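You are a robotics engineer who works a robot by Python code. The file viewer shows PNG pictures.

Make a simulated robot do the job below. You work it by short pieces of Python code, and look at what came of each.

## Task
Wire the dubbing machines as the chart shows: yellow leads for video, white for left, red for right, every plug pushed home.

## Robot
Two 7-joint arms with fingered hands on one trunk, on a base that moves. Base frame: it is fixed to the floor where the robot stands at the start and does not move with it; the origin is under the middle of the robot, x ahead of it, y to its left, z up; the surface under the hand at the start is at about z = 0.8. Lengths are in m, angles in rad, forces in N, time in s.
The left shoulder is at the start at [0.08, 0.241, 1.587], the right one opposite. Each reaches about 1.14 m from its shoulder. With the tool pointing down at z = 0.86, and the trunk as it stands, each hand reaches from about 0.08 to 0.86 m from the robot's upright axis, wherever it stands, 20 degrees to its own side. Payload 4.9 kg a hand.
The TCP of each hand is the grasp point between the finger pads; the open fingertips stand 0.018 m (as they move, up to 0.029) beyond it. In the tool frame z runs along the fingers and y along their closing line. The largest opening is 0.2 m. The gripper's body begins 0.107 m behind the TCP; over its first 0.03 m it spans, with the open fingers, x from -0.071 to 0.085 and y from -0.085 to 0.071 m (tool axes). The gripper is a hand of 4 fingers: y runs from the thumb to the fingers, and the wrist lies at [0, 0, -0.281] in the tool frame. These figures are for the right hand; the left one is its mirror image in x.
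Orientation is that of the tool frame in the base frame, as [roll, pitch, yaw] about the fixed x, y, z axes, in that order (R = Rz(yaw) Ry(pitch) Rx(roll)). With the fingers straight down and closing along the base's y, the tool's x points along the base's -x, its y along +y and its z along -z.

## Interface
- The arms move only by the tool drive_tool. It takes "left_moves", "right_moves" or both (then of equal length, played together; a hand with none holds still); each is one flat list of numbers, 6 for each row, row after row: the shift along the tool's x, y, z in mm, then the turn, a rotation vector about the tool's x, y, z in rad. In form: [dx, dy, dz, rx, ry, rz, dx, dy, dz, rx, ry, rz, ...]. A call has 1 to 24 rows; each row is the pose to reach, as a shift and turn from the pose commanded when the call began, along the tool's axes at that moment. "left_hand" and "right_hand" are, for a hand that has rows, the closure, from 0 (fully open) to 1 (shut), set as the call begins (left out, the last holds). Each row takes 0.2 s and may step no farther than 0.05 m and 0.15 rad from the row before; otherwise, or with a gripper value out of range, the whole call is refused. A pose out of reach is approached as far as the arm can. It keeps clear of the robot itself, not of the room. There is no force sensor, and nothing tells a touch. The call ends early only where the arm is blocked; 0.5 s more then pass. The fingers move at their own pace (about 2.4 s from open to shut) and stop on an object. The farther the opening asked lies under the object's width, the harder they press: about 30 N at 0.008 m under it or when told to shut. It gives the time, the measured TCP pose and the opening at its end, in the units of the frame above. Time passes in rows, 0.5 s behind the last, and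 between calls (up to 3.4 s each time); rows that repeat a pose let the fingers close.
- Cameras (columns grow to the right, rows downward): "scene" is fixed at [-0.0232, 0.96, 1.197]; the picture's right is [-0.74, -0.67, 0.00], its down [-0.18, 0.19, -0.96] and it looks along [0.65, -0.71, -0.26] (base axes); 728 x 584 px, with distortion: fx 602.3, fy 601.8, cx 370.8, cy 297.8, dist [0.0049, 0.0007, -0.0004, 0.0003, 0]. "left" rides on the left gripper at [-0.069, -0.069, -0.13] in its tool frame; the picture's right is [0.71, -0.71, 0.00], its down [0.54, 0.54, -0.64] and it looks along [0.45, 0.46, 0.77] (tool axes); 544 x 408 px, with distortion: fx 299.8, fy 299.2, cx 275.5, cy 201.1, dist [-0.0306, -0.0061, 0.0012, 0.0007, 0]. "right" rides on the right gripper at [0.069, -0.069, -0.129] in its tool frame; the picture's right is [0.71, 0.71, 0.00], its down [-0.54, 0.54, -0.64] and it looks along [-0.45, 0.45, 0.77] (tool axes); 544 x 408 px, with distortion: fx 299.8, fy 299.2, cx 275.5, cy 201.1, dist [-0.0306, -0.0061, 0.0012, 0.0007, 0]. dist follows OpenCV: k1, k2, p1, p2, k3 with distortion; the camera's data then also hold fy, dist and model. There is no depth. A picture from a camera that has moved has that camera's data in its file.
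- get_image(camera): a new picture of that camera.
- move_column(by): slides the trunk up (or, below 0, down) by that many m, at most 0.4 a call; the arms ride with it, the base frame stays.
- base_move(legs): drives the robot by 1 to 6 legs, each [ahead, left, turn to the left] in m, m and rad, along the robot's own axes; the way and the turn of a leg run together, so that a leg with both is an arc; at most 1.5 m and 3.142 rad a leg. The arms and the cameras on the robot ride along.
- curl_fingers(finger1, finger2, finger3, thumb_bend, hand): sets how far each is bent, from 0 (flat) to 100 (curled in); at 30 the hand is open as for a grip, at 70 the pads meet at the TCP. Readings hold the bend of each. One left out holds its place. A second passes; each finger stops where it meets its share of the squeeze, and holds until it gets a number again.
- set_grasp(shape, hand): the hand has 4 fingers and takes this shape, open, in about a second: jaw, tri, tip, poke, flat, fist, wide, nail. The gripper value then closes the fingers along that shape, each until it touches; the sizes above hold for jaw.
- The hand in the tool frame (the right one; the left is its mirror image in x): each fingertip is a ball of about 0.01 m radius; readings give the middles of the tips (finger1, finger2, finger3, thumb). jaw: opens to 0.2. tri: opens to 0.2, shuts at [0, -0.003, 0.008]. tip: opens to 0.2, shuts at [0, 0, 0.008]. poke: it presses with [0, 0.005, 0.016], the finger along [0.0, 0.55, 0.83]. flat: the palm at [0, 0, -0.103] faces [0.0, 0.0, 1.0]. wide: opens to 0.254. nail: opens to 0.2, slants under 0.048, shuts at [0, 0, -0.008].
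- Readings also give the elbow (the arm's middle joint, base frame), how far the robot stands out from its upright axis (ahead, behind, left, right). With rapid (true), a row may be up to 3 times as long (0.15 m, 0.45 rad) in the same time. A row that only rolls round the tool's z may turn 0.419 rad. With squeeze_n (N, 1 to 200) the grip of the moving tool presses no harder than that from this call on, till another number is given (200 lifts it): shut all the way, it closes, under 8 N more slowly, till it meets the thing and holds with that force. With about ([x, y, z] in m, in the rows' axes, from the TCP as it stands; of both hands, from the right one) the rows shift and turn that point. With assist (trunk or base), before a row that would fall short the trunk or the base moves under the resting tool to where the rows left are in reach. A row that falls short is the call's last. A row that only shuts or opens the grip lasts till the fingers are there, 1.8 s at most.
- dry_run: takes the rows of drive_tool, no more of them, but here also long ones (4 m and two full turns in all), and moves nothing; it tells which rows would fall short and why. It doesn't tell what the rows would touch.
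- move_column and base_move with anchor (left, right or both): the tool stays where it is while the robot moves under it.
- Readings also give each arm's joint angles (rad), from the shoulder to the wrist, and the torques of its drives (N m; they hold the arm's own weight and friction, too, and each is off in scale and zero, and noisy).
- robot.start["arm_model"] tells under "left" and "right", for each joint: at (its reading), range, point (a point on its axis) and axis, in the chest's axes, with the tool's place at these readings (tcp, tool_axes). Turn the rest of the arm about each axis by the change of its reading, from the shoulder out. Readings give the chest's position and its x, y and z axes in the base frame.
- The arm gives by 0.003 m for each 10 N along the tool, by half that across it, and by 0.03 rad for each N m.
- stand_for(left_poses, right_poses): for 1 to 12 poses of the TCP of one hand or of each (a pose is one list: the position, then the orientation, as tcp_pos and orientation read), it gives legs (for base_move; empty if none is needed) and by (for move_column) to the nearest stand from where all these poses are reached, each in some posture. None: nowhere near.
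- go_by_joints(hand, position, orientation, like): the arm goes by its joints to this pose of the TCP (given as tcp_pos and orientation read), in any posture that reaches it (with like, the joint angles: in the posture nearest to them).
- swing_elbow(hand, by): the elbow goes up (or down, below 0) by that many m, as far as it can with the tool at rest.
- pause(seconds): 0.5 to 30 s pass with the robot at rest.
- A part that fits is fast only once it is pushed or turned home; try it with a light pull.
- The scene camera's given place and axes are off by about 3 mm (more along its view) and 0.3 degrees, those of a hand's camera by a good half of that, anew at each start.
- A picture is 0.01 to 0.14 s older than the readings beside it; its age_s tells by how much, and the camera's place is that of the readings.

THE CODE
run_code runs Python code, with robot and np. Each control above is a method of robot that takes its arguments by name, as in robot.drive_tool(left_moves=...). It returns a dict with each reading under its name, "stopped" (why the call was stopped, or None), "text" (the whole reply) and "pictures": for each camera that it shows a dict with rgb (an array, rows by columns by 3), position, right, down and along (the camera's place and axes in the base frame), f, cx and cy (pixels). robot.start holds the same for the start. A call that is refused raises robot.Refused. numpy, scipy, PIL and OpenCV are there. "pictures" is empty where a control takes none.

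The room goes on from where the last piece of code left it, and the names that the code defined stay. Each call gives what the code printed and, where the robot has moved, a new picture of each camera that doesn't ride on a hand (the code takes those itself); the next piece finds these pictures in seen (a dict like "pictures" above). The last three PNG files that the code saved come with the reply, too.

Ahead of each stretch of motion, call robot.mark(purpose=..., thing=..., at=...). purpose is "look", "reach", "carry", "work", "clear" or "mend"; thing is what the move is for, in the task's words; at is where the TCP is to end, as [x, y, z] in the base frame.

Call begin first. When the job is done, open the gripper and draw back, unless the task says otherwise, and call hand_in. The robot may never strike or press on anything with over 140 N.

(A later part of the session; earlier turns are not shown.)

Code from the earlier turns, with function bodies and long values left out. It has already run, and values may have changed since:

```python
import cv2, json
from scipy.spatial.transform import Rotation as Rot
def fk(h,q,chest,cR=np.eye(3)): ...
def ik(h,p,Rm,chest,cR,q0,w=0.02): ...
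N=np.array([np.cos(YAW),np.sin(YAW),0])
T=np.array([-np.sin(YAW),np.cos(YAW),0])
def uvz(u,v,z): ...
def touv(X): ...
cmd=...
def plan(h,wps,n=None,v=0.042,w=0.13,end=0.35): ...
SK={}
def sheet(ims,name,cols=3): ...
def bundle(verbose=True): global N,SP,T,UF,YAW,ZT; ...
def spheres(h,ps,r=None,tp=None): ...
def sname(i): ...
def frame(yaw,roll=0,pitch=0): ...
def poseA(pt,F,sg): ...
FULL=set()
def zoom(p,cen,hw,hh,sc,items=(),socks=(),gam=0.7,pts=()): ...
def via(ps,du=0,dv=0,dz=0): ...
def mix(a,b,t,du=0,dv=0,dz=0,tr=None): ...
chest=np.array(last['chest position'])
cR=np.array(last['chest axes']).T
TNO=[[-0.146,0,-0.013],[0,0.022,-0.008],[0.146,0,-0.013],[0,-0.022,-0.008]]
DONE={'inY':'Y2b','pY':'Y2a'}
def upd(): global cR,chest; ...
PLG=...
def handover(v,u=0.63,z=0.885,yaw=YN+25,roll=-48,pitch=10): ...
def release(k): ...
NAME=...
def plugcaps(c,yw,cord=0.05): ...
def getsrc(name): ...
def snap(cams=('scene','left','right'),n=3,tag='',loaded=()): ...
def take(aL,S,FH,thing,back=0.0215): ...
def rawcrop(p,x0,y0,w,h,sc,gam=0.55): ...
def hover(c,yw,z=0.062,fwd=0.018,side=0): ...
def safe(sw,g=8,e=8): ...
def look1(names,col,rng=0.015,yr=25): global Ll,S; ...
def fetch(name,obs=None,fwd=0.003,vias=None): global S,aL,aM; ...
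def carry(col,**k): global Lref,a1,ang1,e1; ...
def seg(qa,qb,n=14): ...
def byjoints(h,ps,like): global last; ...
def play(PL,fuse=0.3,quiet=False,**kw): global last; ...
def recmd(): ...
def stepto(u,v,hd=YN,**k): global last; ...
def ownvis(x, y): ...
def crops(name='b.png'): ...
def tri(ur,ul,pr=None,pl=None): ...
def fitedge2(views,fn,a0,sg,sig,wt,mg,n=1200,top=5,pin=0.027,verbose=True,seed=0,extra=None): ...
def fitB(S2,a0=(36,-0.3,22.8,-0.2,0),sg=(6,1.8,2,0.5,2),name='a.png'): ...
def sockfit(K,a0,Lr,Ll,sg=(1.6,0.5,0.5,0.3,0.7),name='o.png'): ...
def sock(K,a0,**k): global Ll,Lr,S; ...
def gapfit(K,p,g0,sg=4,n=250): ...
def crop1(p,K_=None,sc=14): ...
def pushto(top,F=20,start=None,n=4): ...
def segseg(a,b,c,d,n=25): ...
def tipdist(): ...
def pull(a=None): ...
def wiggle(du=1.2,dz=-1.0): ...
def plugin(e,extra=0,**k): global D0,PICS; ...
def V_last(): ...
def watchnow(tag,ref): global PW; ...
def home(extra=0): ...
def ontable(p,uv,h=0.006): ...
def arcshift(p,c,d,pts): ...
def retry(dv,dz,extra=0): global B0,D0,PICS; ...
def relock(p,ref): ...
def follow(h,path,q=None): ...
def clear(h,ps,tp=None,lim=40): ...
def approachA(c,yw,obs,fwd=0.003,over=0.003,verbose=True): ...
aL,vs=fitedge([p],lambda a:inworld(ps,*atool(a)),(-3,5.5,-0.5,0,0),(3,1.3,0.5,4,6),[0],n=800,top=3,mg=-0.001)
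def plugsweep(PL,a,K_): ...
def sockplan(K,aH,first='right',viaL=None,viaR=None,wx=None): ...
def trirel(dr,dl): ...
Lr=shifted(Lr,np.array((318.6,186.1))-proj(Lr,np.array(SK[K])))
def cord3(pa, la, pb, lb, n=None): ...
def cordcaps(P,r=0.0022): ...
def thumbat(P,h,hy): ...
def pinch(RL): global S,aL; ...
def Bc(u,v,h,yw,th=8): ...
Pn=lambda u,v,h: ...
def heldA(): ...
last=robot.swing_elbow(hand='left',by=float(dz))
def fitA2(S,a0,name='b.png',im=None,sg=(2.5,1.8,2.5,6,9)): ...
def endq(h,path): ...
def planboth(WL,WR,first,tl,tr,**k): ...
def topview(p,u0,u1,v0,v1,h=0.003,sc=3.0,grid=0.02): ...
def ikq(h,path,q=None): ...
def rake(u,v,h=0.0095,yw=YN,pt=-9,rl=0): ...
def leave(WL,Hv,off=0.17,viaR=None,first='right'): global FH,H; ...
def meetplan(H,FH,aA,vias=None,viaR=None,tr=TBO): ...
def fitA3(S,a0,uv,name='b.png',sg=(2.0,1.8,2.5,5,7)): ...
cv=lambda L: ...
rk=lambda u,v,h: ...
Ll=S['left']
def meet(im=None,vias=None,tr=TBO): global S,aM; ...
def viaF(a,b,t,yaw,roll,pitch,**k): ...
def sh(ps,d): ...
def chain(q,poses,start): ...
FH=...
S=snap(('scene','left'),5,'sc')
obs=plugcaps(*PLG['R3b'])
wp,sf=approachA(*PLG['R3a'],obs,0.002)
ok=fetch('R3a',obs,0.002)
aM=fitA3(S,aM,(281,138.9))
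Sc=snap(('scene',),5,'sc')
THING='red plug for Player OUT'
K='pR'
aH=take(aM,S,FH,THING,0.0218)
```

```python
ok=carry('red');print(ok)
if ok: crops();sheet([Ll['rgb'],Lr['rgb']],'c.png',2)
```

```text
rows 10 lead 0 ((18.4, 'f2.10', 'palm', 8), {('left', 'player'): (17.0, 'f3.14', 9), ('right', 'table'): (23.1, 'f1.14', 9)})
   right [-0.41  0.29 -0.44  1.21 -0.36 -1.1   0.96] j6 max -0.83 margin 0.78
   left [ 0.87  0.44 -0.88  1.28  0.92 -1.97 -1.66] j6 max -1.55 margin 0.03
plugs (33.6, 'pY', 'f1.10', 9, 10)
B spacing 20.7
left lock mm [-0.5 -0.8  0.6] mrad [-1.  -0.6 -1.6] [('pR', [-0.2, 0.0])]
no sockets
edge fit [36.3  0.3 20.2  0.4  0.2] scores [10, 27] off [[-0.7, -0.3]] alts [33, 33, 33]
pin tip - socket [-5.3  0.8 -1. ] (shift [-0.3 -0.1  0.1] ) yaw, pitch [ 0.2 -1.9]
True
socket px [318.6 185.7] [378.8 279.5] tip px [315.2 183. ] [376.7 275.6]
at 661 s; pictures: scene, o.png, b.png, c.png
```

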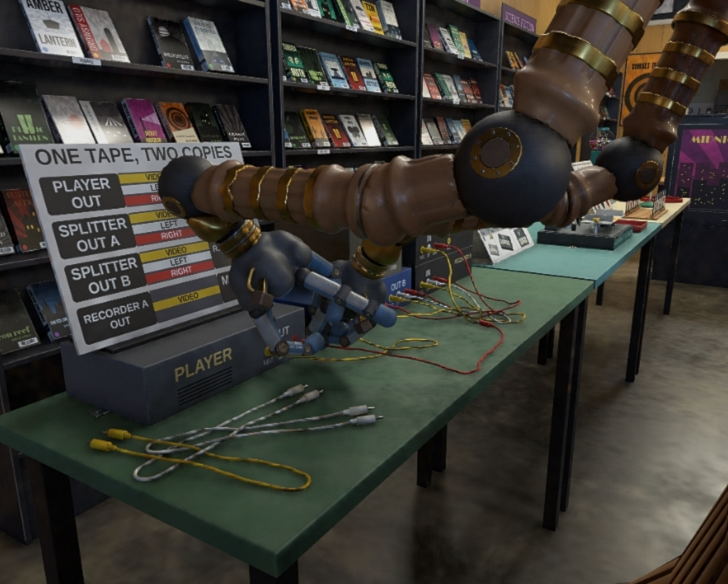

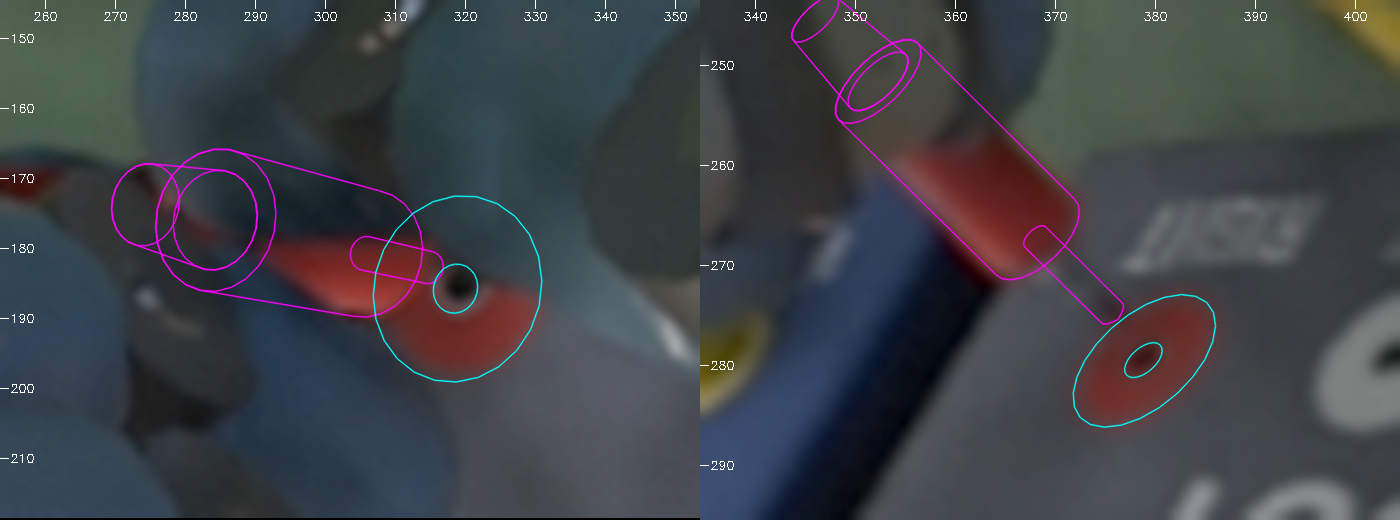

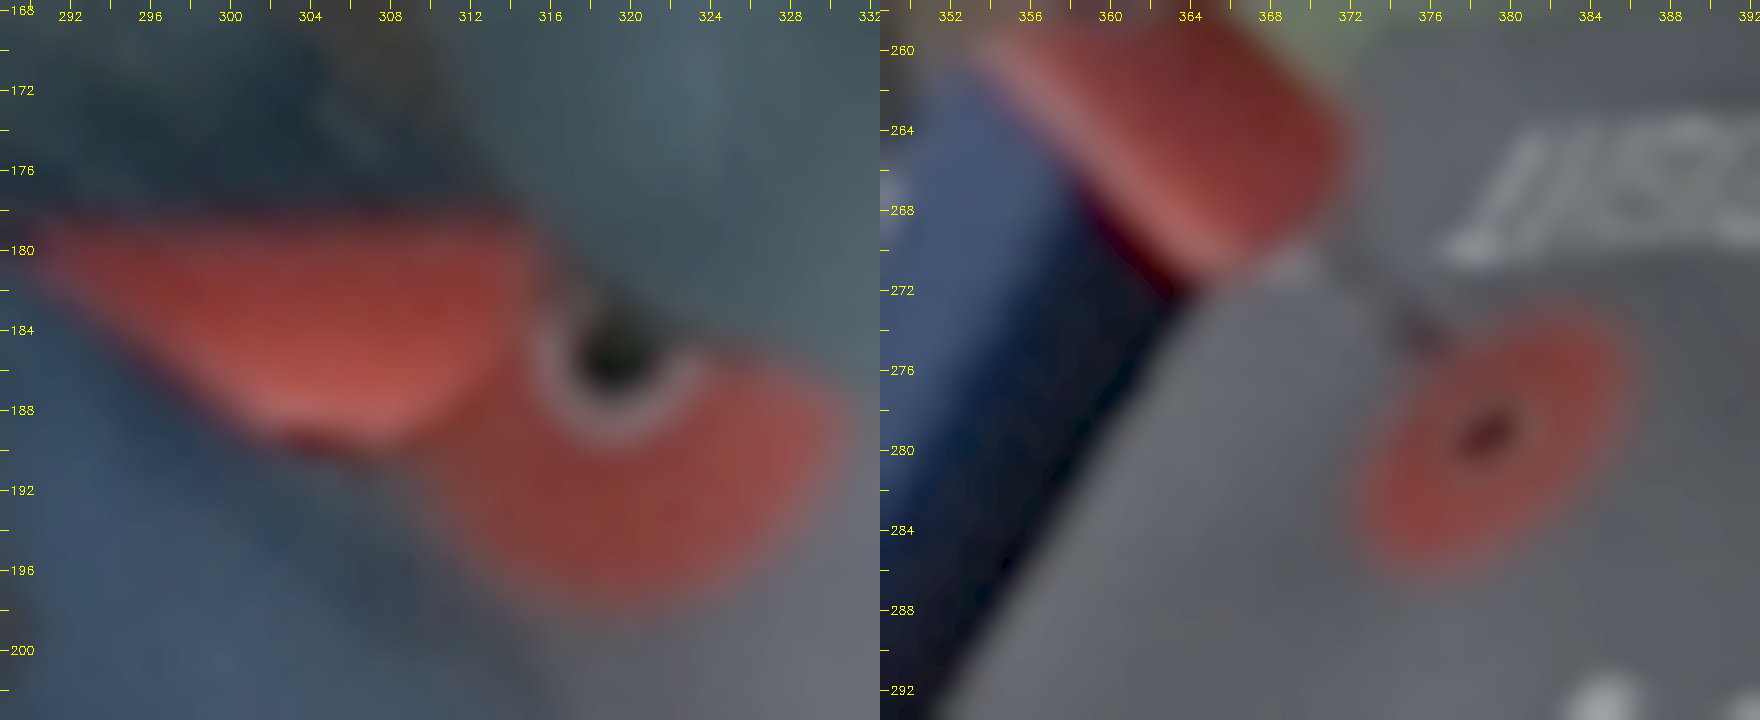

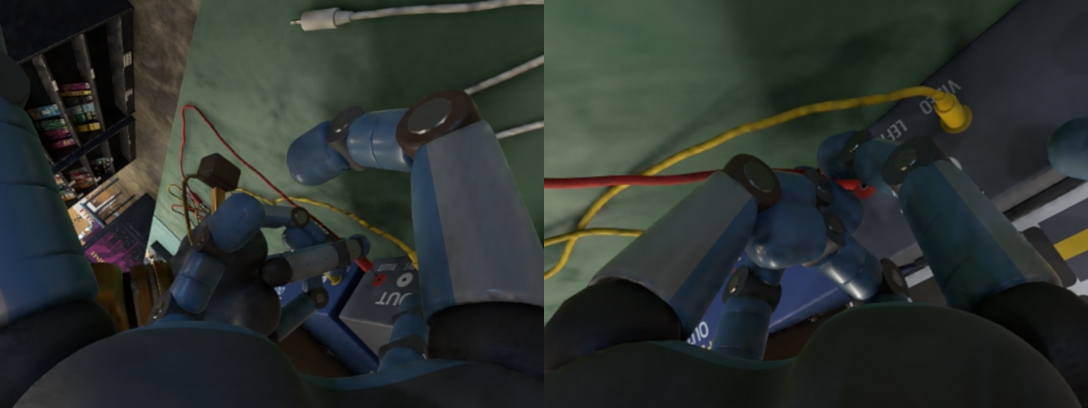

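```python
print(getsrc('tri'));print(trirel(np.array([-4.0,-2.3]),np.array([-2.1,-3.7])))
X=np.array(SK['pY']);sheet([zoom(Lr,X-0.01*N,35,30,12,[(X-0.013*N,N)],[X]),zoom(Lr,X-0.01*N,35,30,12,[(X-0.0165*N,N)],[X])],'b.png',2)
```

```text
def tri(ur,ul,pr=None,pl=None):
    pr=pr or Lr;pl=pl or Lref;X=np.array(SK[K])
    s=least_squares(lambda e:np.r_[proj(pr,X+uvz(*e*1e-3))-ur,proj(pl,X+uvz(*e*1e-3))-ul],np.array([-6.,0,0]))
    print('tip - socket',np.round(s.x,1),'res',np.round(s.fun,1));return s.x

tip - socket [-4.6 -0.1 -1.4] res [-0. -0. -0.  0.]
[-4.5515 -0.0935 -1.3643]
at 661 s; pictures: b.png
```

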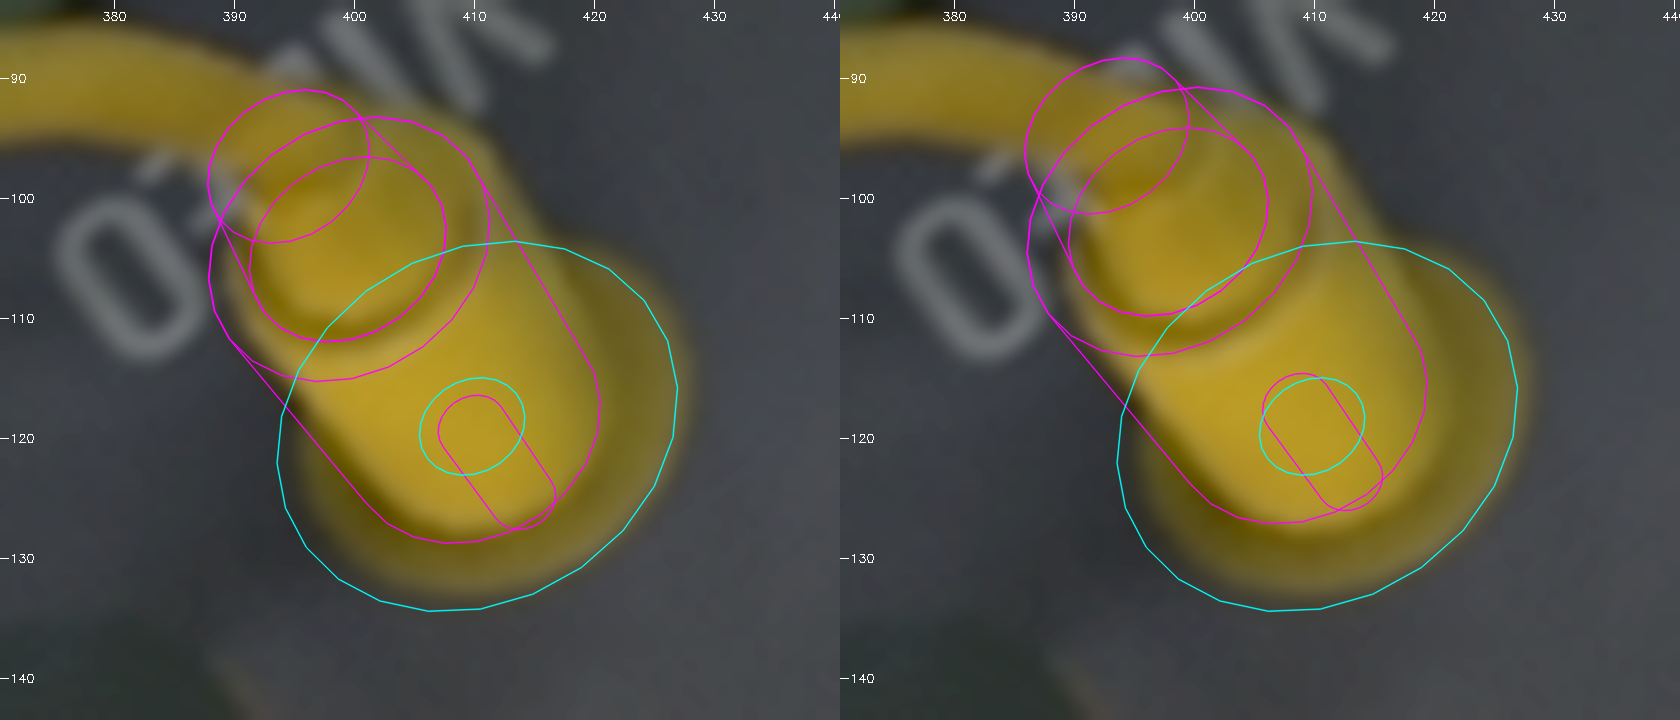

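```python
ok=plugin((-4.9,0.8,-1.9))
```

```text
force [ 2.5 -0.1 -0.3] tips from socket [-41.6  -0.2   3.4] bent -0.7 apart 21.1
[shift 0.1 0.0] gap 11.1 yaw 1.4 pitch -2.8 scores [9, 9, 8, 10, 10, 10, 9, 10, 10, 10, 10, 12, 13, 12, 10, 7, 3] hole grey 22
top 29.5 give [-6.2  2.1 -3.7] force [19.9 -1.3  1.3] tips from socket [-30.5  -2.    0.7] bent -4.5 apart 20.0
[shift 0.6 -0.3] tips 30.5, home at 30.5
force [-3.7 -1.4  1. ] tips from socket [-35.   -2.3   0.5] bent 1.6 apart 21.6
[shift 0.2 -0.5] HOME, see picture
at 665 s; pictures: scene, o.png
```

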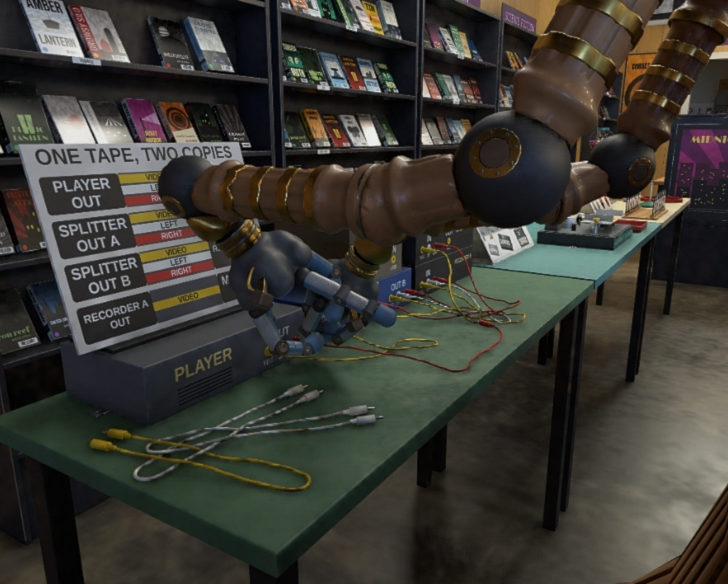

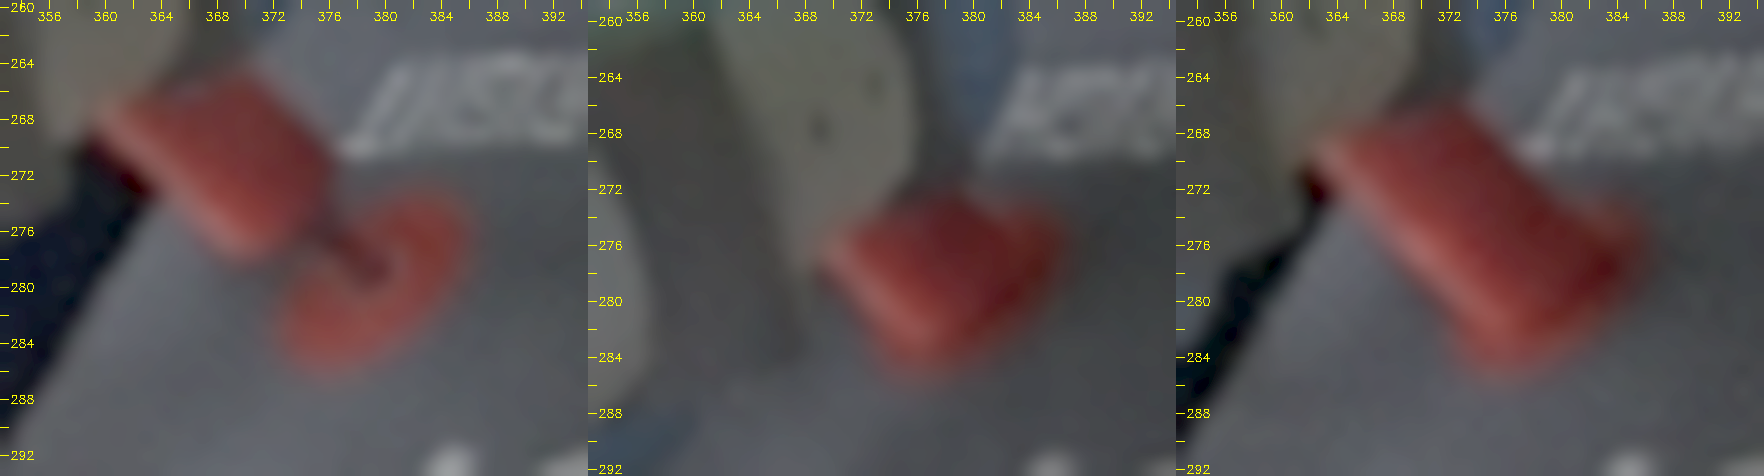

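```python
def flush(k,p=None,name='b.png',hw=22,hh=18,sc=18):
    p=p or PW;X=np.array(SK[k]);sheet([zoom(p,X-0.008*N,hw,hh,sc,[(X-(0.013+g)*N,N)],[X]) for g in (0,0.0035)],name,2)
flush('pR')
S=snap(('scene','left'),5,'sc')
sheet([topview(S['scene'],0.48,0.76,-0.36,0.1,0.005,1.9,0.05),rawcrop(S['scene'],440,295,100,70,8)],'a.png',2)
```

```text
at 665 s; pictures: b.png, a.png
```

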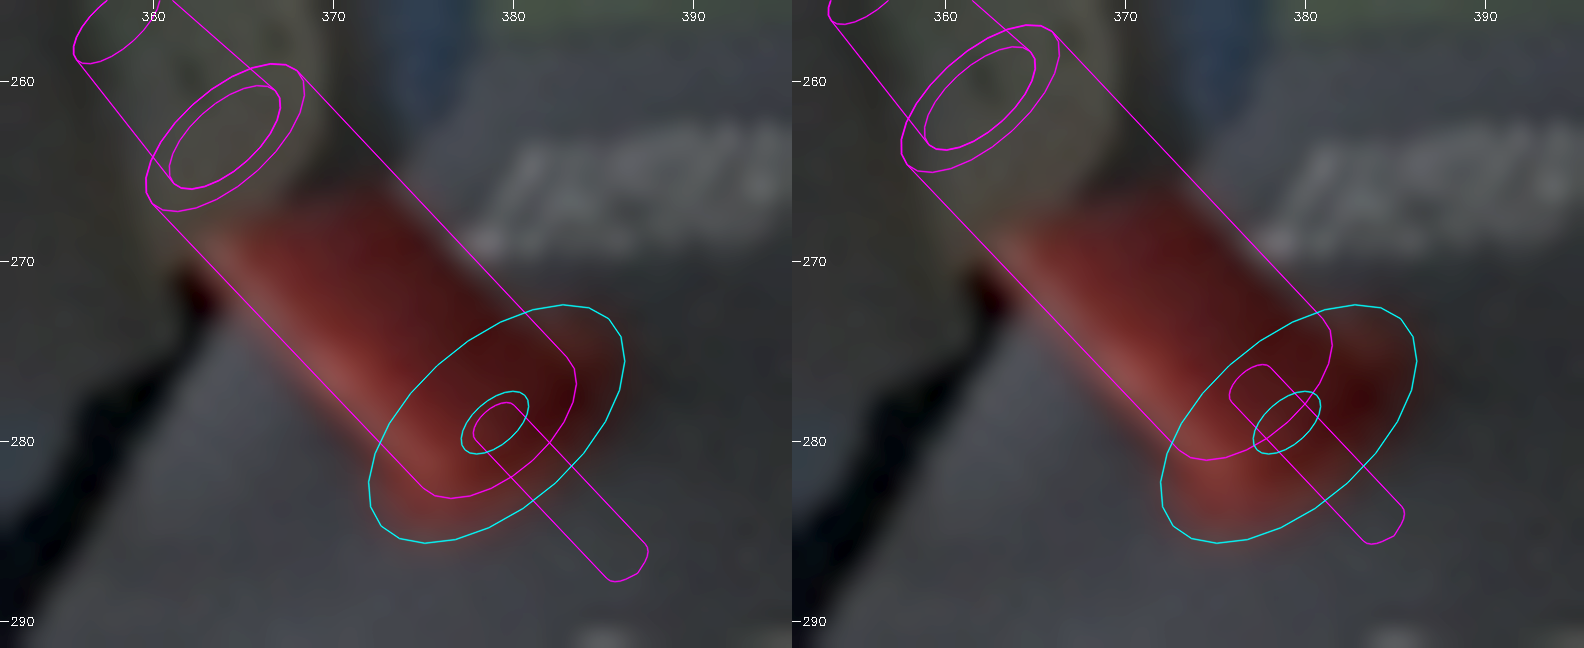

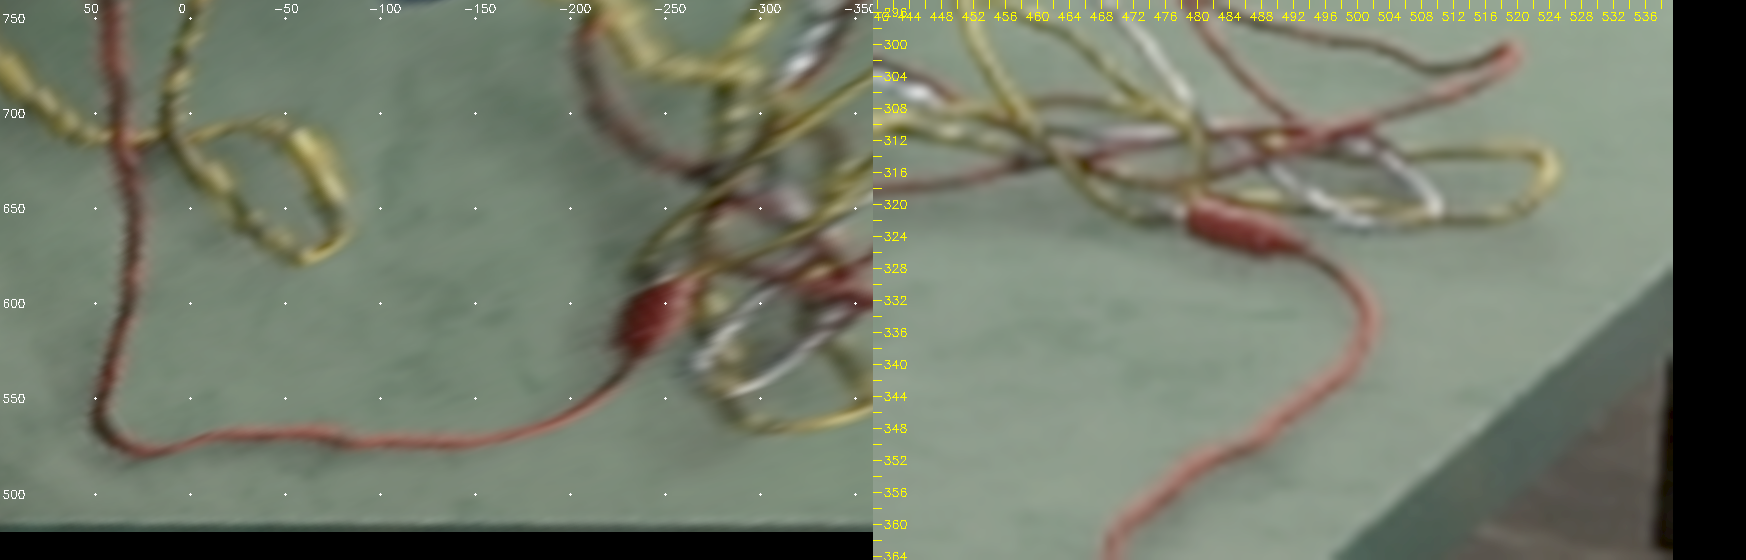

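```python
FULL.add(K);DONE[K]='R3a'
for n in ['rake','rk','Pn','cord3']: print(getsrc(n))
print({k:np.round(touv(np.array(v)),3).tolist() for k,v in SK.items()})
sheet([topview(S['left'],0.48,0.8,-0.25,0.35,0.003,2.2,0.05)],'a.png',1)
```

```text
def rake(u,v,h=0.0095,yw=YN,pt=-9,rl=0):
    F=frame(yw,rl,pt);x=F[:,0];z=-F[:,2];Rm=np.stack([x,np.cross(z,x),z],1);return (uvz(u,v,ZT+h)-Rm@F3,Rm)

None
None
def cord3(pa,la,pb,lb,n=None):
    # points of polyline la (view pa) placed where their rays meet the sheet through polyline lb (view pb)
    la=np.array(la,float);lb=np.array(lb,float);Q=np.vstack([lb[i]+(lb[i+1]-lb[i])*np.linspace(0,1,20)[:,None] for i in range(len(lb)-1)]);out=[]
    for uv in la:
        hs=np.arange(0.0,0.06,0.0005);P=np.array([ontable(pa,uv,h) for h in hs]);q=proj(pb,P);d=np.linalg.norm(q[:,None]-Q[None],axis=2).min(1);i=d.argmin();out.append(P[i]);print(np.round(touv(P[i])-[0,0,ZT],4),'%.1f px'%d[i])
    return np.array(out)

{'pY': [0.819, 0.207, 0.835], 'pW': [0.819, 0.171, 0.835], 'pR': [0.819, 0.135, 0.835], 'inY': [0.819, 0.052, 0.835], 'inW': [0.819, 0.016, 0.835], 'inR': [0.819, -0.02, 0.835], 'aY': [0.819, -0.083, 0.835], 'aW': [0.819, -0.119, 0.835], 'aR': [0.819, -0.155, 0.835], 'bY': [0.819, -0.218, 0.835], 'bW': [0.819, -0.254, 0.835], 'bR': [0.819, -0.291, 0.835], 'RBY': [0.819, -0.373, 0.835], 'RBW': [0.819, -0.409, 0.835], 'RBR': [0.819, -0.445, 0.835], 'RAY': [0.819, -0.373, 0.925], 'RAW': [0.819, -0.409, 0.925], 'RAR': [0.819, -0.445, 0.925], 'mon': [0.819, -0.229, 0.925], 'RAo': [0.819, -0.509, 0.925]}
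at 665 s; pictures: a.png
```

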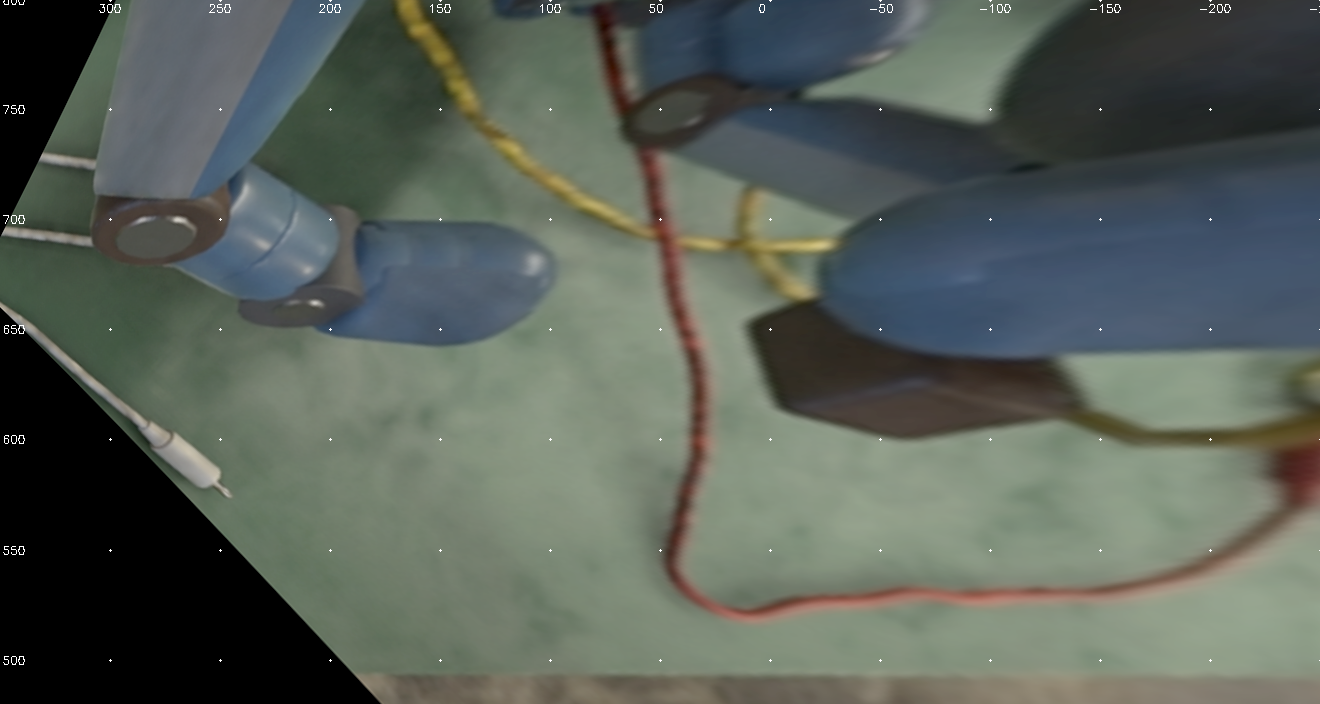

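```python
RK=lambda u,v,h:rake(u,v,h,-70,-14)
Hv=handover(-0.03,0.64);c0=cmd['left']
top=RK(0.556,0.0,0.045)
PL,sw=leave([mix(via(c0,du=-0.02),via(top,dz=0.05),0.5,tr=0.6),top],Hv,off=0.26);print(sw,len(PL['left']))
stroke=[RK(0.556,0.0,0.02),RK(0.555,0.004,0.009)]+[RK(0.555+0.008*t,0.004+0.145*t,0.009) for t in np.linspace(0,1,8)[1:]]+[RK(0.565,0.146,0.03)]
for p in (top,stroke[1],stroke[-2]): print(np.round(touv(p[0]),3),clear('left',p,TNO,40))
C,rad=spheres('left',stroke[-2],None,TNO);print([ (sname(i),np.round(touv(C[i])-[0,0,ZT+rad[i]],3).tolist()) for i in np.argsort(C[:,2]-rad)[:12]])
print(ikq('left',PL['left']+stroke))
```

```text
rows 13 lead 1 ((19.8, 'f2.10', 'cam', 0), {('left', 'player'): (16.9, 'f3.14', 0)})
   right [ 0.03 -0.22  0.61  1.8   1.28 -1.85 -0.63] j6 max -1.07 margin 0.16
   left [ 1.13  0.53 -2.06  1.86  0.36 -1.82 -1.98] j6 max -1.82 margin 0.02
((19.8, 'f2.10', 'cam', 0), {('left', 'player'): (16.9, 'f3.14', 0)}) 13
[0.531 0.142 0.867] {'table': (36.0, 'f3.14')}
[0.53  0.146 0.831] {'table': (0.0, 'f3.14')}
[0.538 0.291 0.831] {'table': (0.0, 'f3.14')}
[('f3.14', [0.564, 0.145, 0.0]), ('f3.13', [0.563, 0.149, 0.005]), ('f3.12', [0.562, 0.152, 0.011]), ('f3.11', [0.562, 0.155, 0.017]), ('f3.9', [0.561, 0.16, 0.022]), ('f3.10', [0.561, 0.159, 0.023]), ('f2.14', [0.515, 0.286, 0.025]), ('th.14', [0.561, 0.295, 0.025]), ('th.13', [0.567, 0.295, 0.026]), ('f2.13', [0.509, 0.285, 0.027]), ('th.12', [0.573, 0.295, 0.029]), ('f2.12', [0.503, 0.283, 0.03])]
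(array([ 1.3721,  0.7424, -2.1802,  1.8761,  0.4693, -1.6353, -2.1031]), np.float64(0.0))
at 665 s; pictures: scene
```

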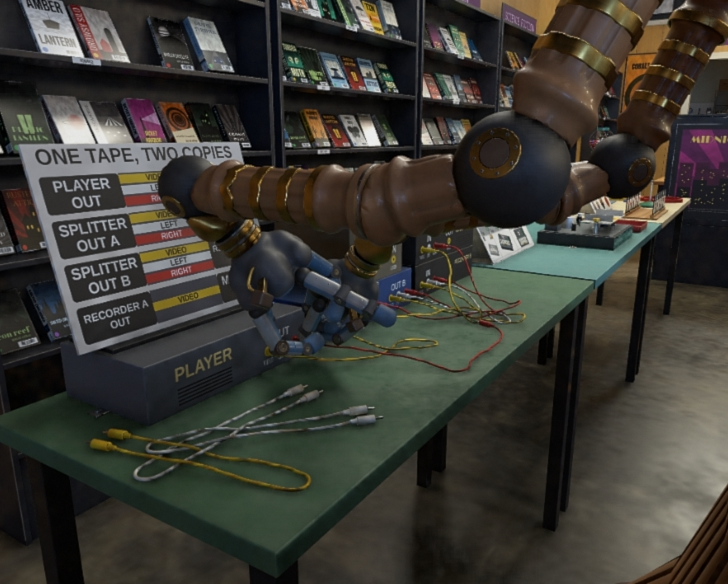

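```python
def findvia(tg,pv,q3=-1.1,show=4,extra=()):
    out=[]
    for ym in np.arange(-110,111,22):
        for rm in (-60,-40,-20,0,15):
            for pm in (-30,-15,0,15):
                W=[(pv,poseA(pv,frame(ym,rm,pm),1)[1]),tg]
                a_=sum(np.linalg.norm(Rot.from_matrix(x[1].T@y[1]).as_rotvec()) for x,y in zip([cmd['left']]+W,W));a0=np.linalg.norm(Rot.from_matrix(cmd['left'][1].T@tg[1]).as_rotvec())
                if a_>a0*1.3+0.15: continue
                R_=plan('left',W,v=0.09,w=0.26);q,w,mg=endq('left',R_);out.append((abs(q[2]-q3)+0.8*(a_-a0),ym,rm,pm,round(a_-a0,2),np.round(q,2),round(w,2)))
    out.sort(key=lambda t:t[0])
    for o in out[:show]: print(o)
    return out
pv=mix(via(c0,du=-0.02),via(top,dz=0.05),0.5)[0]
out=findvia(top,pv)
```

```text
(np.float64(0.3692143003151418), np.int64(-22), 0, 0, np.float64(0.24), array([ 0.7 , -0.25, -0.92,  1.86, -0.43, -1.78, -2.82]), np.float64(-1.78))
(np.float64(0.3968887276021634), np.int64(-44), 0, 15, np.float64(0.32), array([ 0.76, -0.27, -0.96,  1.86, -0.46, -1.77, -2.85]), np.float64(-1.75))
(np.float64(0.42743805821257685), np.int64(-22), -20, 15, np.float64(0.28), array([ 0.66, -0.24, -0.9 ,  1.86, -0.42, -1.79, -2.81]), np.float64(-1.79))
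(np.float64(0.5001411988010009), np.int64(0), -20, 0, np.float64(0.3), array([ 0.58, -0.22, -0.84,  1.86, -0.4 , -1.8 , -2.78]), np.float64(-1.8))
at 665 s; pictures: none, as the robot has not moved
```

```python
RK=lambda u,v,h:rake(u,v,h,-50,-12)
top=RK(0.556,0.0,0.045);pv=mix(via(c0,du=-0.02),via(top,dz=0.05),0.5)[0]
out=findvia(top,pv,-1.15)
o=out[0];PL,sw=leave([(pv,poseA(pv,frame(*o[1:4]),1)[1]),top],Hv,off=0.26);print(sw,len(PL['left']))
stroke=[RK(0.556,0.0,0.02),RK(0.555,0.004,0.009)]+[RK(0.555+0.008*t,0.004+0.145*t,0.009) for t in np.linspace(0,1,7)[1:]]+[RK(0.566,0.146,0.032)]
print(ikq('left',PL['left']+stroke),np.round(touv(stroke[-2][0]),3))
```

```text
(np.float64(0.5004893589676904), np.int64(-22), -20, 15, np.float64(0.31), array([ 0.77, -0.38, -0.9 ,  1.91, -0.48, -1.77, -2.57]), np.float64(-1.77))
(np.float64(0.5782975223549245), np.int64(-44), 15, 0, np.float64(0.44), array([ 0.83, -0.42, -0.93,  1.91, -0.52, -1.75, -2.62]), np.float64(-1.6))
(np.float64(0.578990056772617), np.int64(0), -20, 0, np.float64(0.27), array([ 0.57, -0.31, -0.79,  1.91, -0.39, -1.82, -2.47]), np.float64(-1.82))
(np.float64(0.581864193223603), np.int64(-44), 0, 15, np.float64(0.43), array([ 0.8 , -0.4 , -0.91,  1.91, -0.49, -1.76, -2.59]), np.float64(-1.73))
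rows 13 lead 1 ((19.8, 'f2.10', 'cam', 0), {('left', 'player'): (16.9, 'f3.14', 0)})
   right [ 0.03 -0.22  0.61  1.8   1.28 -1.85 -0.63] j6 max -1.07 margin 0.16
   left [ 0.57 -0.31 -0.79  1.91 -0.39 -1.82 -2.47] j6 max -1.82 margin 0.02
((19.8, 'f2.10', 'cam', 0), {('left', 'player'): (16.9, 'f3.14', 0)}) 13
(array([ 0.6189, -0.3042, -0.5006,  1.9304, -0.3449, -1.7349, -2.7931]), np.float64(0.2)) [0.49  0.275 0.826]
at 665 s; pictures: scene
```

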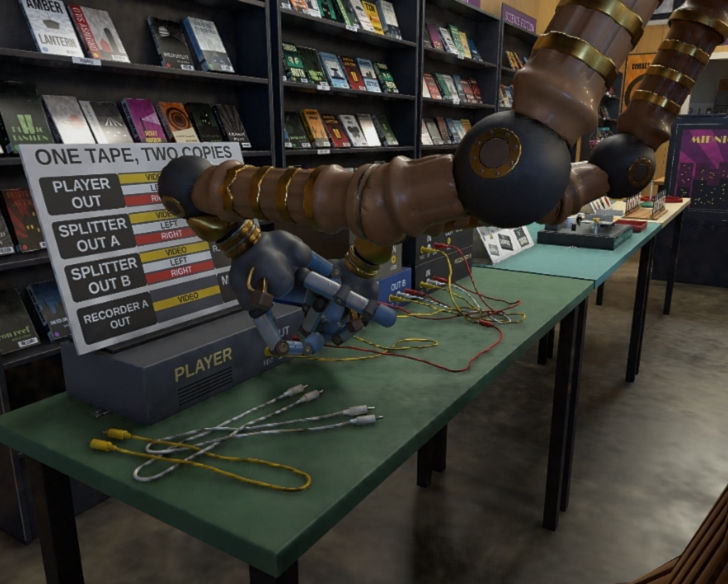

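```python
lows=[]
for p in PL['left']:
    C,rad=spheres('left',p,None,TNO);i=np.argmin(C[:,2]-rad);lows.append(np.round(touv(C[i])-[0,0,ZT+rad[i]],3).tolist())
print(lows)
if safe(sw) and min(l[2] for l in lows[:-2])>0.04:
    release(K);THING='red lead for Splitter IN'
    robot.mark(purpose='reach',thing=THING+', to draw its plug clear',at=[float(x) for x in stroke[1][0]])
    play({'left':PL['left']+stroke[:2],'right':PL['right']+[PL['right'][-1]]*2},quiet=True,fuse=0)
    robot.mark(purpose='work',thing='draw the red lead\'s free plug clear of the other leads',at=[float(x) for x in stroke[-1][0]])
    play({'left':stroke[2:]},fuse=0)
    S=snap(('scene','left'),5,'sc')
    sheet([topview(S['scene'],0.48,0.76,-0.3,0.25,0.005,1.6,0.05),topview(S['left'],0.48,0.76,-0.3,0.25,0.005,1.6,0.05)],'a.png',2)
```

```text
[[0.791, 0.238, 0.08], [0.779, 0.223, 0.091], [0.63, 0.289, 0.094], [0.615, 0.275, 0.096], [0.602, 0.261, 0.098], [0.437, 0.282, 0.089], [0.429, 0.278, 0.085], [0.422, 0.277, 0.091], [0.538, 0.182, 0.092], [0.526, 0.168, 0.083], [0.584, 0.019, 0.071], [0.567, 0.004, 0.049], [0.558, -0.003, 0.036]]
right t 666.5 [67.0, 100.0, 67.0, 85.0] [[18.2, -0.2, 8.7], [0.3, -23.9, -60.5], [-18.1, 0.1, 9.3], [0.0, 17.2, -17.1]]
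left t 673.5 pinch uvz [0.4936 0.2714 0.8414] err mm [ 1.3 -1.8  0.5] q [ 1.25  0.92 -2.3   1.94  0.67 -1.49 -1.54]
at 674 s; pictures: scene, a.png
```

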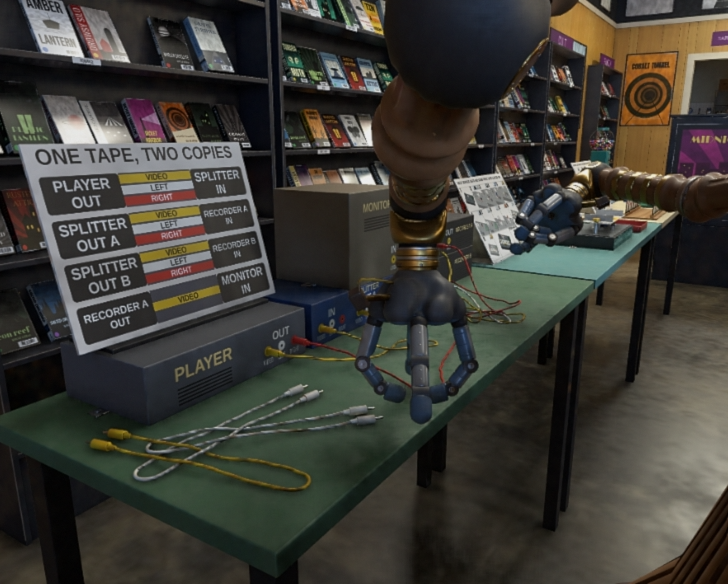

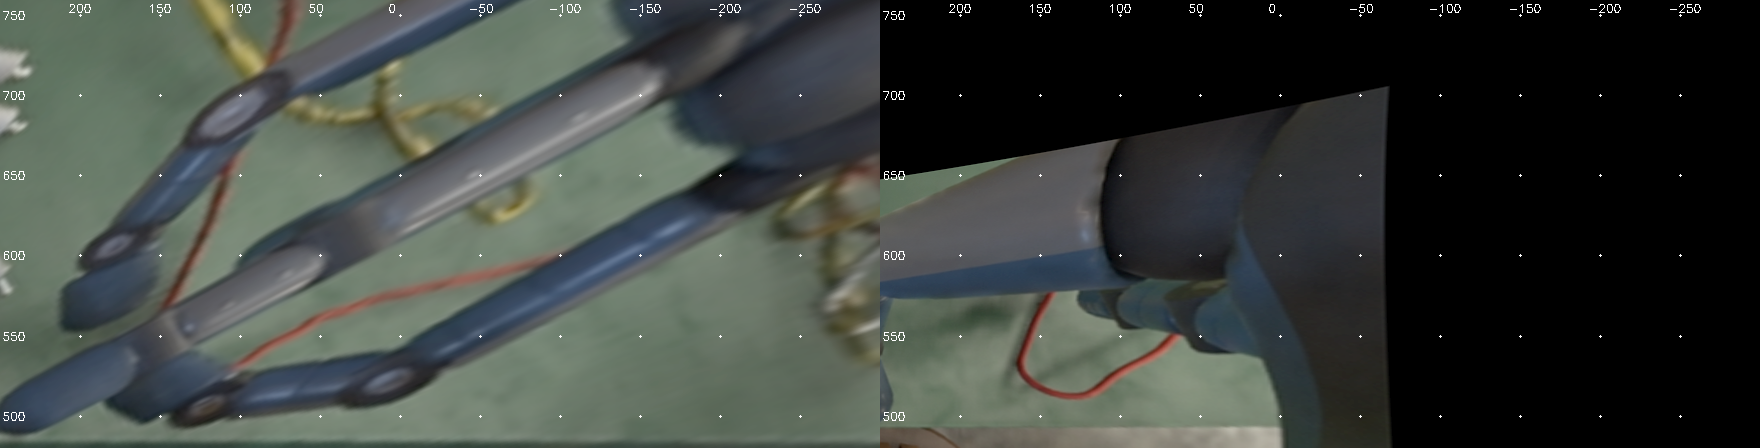

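```python
S=snap(('right',),5,'sc')
sheet([topview(S['right'],0.48,0.76,-0.3,0.25,0.005,1.8,0.05),cv2.resize(S['right']['rgb'],(680,510))],'a.png',2)
```

```text
at 674 s; pictures: a.png
```

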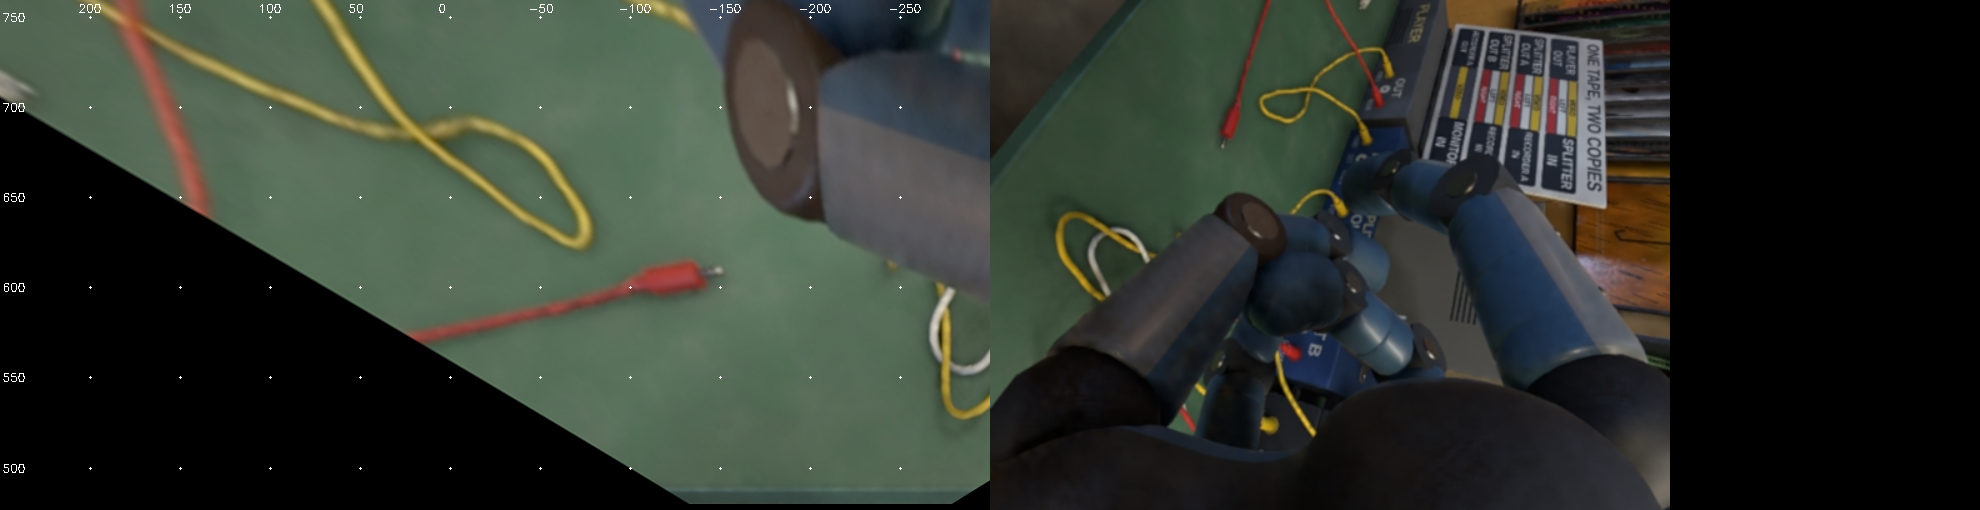

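```python
PLG['R3b']=(uvz(0.606,-0.125,ZT+0.006),-72);hv=hover(*PLG['R3b'],z=0.07,fwd=0.03,side=0.008)
q0=np.array(last['left_joint angles']);upd()
for seed in ([0.1,0.4,-1.0,1.5,0.35,-1.65,-1.9],[0.3,0.41,-1.28,1.53,0.39,-1.65,-1.86],[0.0,0.2,-0.7,1.53,0.3,-1.65,-1.86]):
    q,ep,er=ik('left',hv[0],hv[1],chest,cR,np.array(seed));print(np.round(q,2),ep,np.round(seg(q0,q),3))
    L=[]
    for t in np.linspace(0,1,9):
        p=fk('left',q0+(q-q0)*t,chest,cR);C,rad=spheres('left',p[:2],None,TNO);i=np.argmin(C[:,2]-rad);L.append(np.round(touv(C[i])-[0,0,ZT+rad[i]],3).tolist())
    print(L)
```

```text
[-0.04  0.46 -1.04  1.35  0.4  -1.6  -1.96] 5.158590043992895e-06 [ 0.128  0.    26.9   45.3    0.545  1.175]
[[0.563, 0.142, 0.027], [0.632, 0.082, 0.05], [0.604, 0.146, 0.073], [0.644, 0.083, 0.088], [0.665, 0.021, 0.099], [0.67, -0.036, 0.103], [0.659, -0.086, 0.099], [0.633, -0.127, 0.085], [0.595, -0.157, 0.063]]
[ 0.04  0.54 -1.22  1.35  0.51 -1.56 -1.88] 9.306419675586303e-06 [ 0.111  0.    26.9   45.3    0.517  1.19 ]
[[0.563, 0.142, 0.027], [0.622, 0.089, 0.043], [0.667, 0.03, 0.06], [0.625, 0.1, 0.074], [0.646, 0.04, 0.082], [0.653, -0.017, 0.086], [0.646, -0.071, 0.084], [0.627, -0.118, 0.077], [0.595, -0.157, 0.063]]
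[-0.16  0.4  -0.82  1.35  0.29 -1.63 -2.05] 5.663241647818744e-06 [ 0.151  0.    26.9   45.3    0.589  1.164]
[[0.563, 0.142, 0.027], [0.644, 0.073, 0.059], [0.625, 0.13, 0.087], [0.668, 0.061, 0.108], [0.688, -0.004, 0.122], [0.69, -0.06, 0.126], [0.673, -0.106, 0.117], [0.641, -0.139, 0.096], [0.595, -0.157, 0.063]]
at 674 s; pictures: none, as the robot has not moved
```

```python
q,ep,er=ik('left',hv[0],hv[1],chest,cR,np.array([0.1,0.4,-1.0,1.5,0.35,-1.65,-1.9]))
THING='red plug for Splitter IN';robot.mark(purpose='reach',thing=THING,at=[float(x) for x in hv[0]])
byjoints('left',hv,q);look1(['R3b'],'R')
```

```text
left t 679.3 None err [ 0.3 -1.4 -0.9] [-0.02  0.45 -1.05  1.38  0.39 -1.61 -1.96]
no sockets
R3b coarse [ 0.6068 -0.1284  0.8046] -67 0.87 fine [ 0.607  -0.1284  0.8046] -71.5 q 0.97 seen 1.00
at 679 s; pictures: scene, a.png
```

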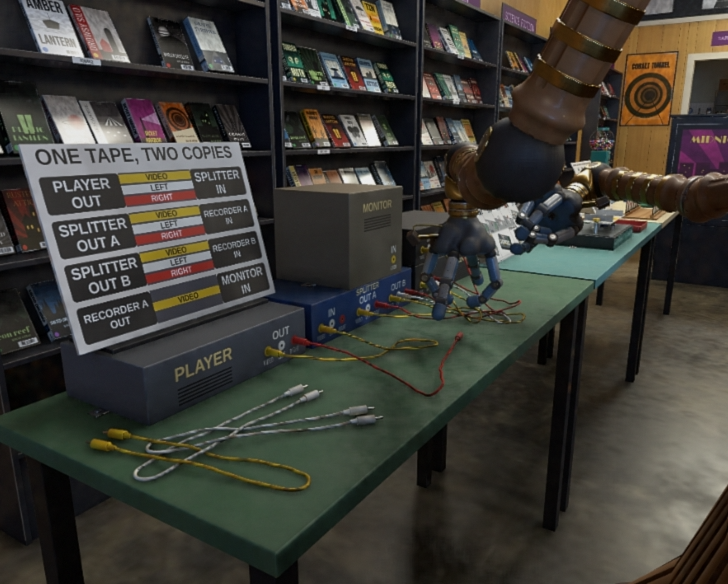

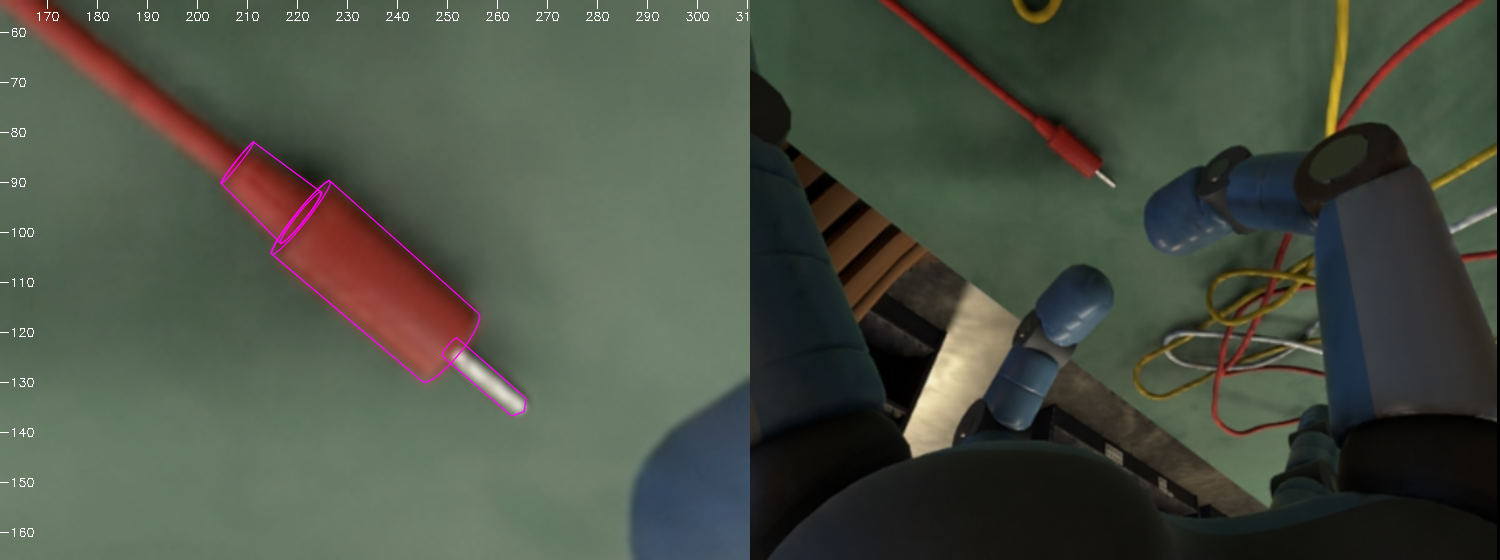

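```python
ok=fetch('R3b',None,0.003);print(ok,aL,aM)
```

```text
end clear {'table': (-5.6, 'f2.14')}
left t 680.6 pinch uvz [ 0.6084 -0.1317  0.7924] err mm [ 1.1 -1.4 -0.1] q [ 0.02  0.39 -1.07  1.28  0.35 -1.48 -2.01]
tip heights mm f2 9.6 th 9.2
spacing 24.8 t 682.8 [22.0, 75.0, 21.0, 63.0] [[-120.8, 0.0, 4.9], [-0.2, 11.5, -10.3], [124.0, 0.0, 2.0], [0.1, -13.3, -9.5]]
edge fit [-3.1 -1.9 -2.2 -0.5 -0.7] scores [62] off [] alts [61, 59, 56]
rows 17 lead 0 ((24.2, 'f2.11', 'f1.14', 16), {})
   left [ 0.6  -0.28 -0.64  1.76  0.6  -1.11 -1.4 ] j6 max -1.11 margin 0.43
   right [-0.08 -0.22  0.22  1.62  1.23 -1.32 -0.63] j6 max -1.32 margin 0.19
t 687.7 [23.0, 75.0, 26.0, 63.0] [[-119.3, -1.0, 5.2], [-0.2, 11.5, -10.3], [115.4, -0.9, 6.0], [0.1, -13.3, -9.5]]
edge fit [-2.8 -1.9 -2.1  0.9  2.8] scores [50] off [] alts [49, 48, 48]
rear px [279.6 140. ]
True [-3.0734 -1.9233 -2.157  -0.5276 -0.6589] [-2.8104 -1.8695 -2.0504  0.9179  2.822 ]
at 688 s; pictures: scene, a.png, b.png
```

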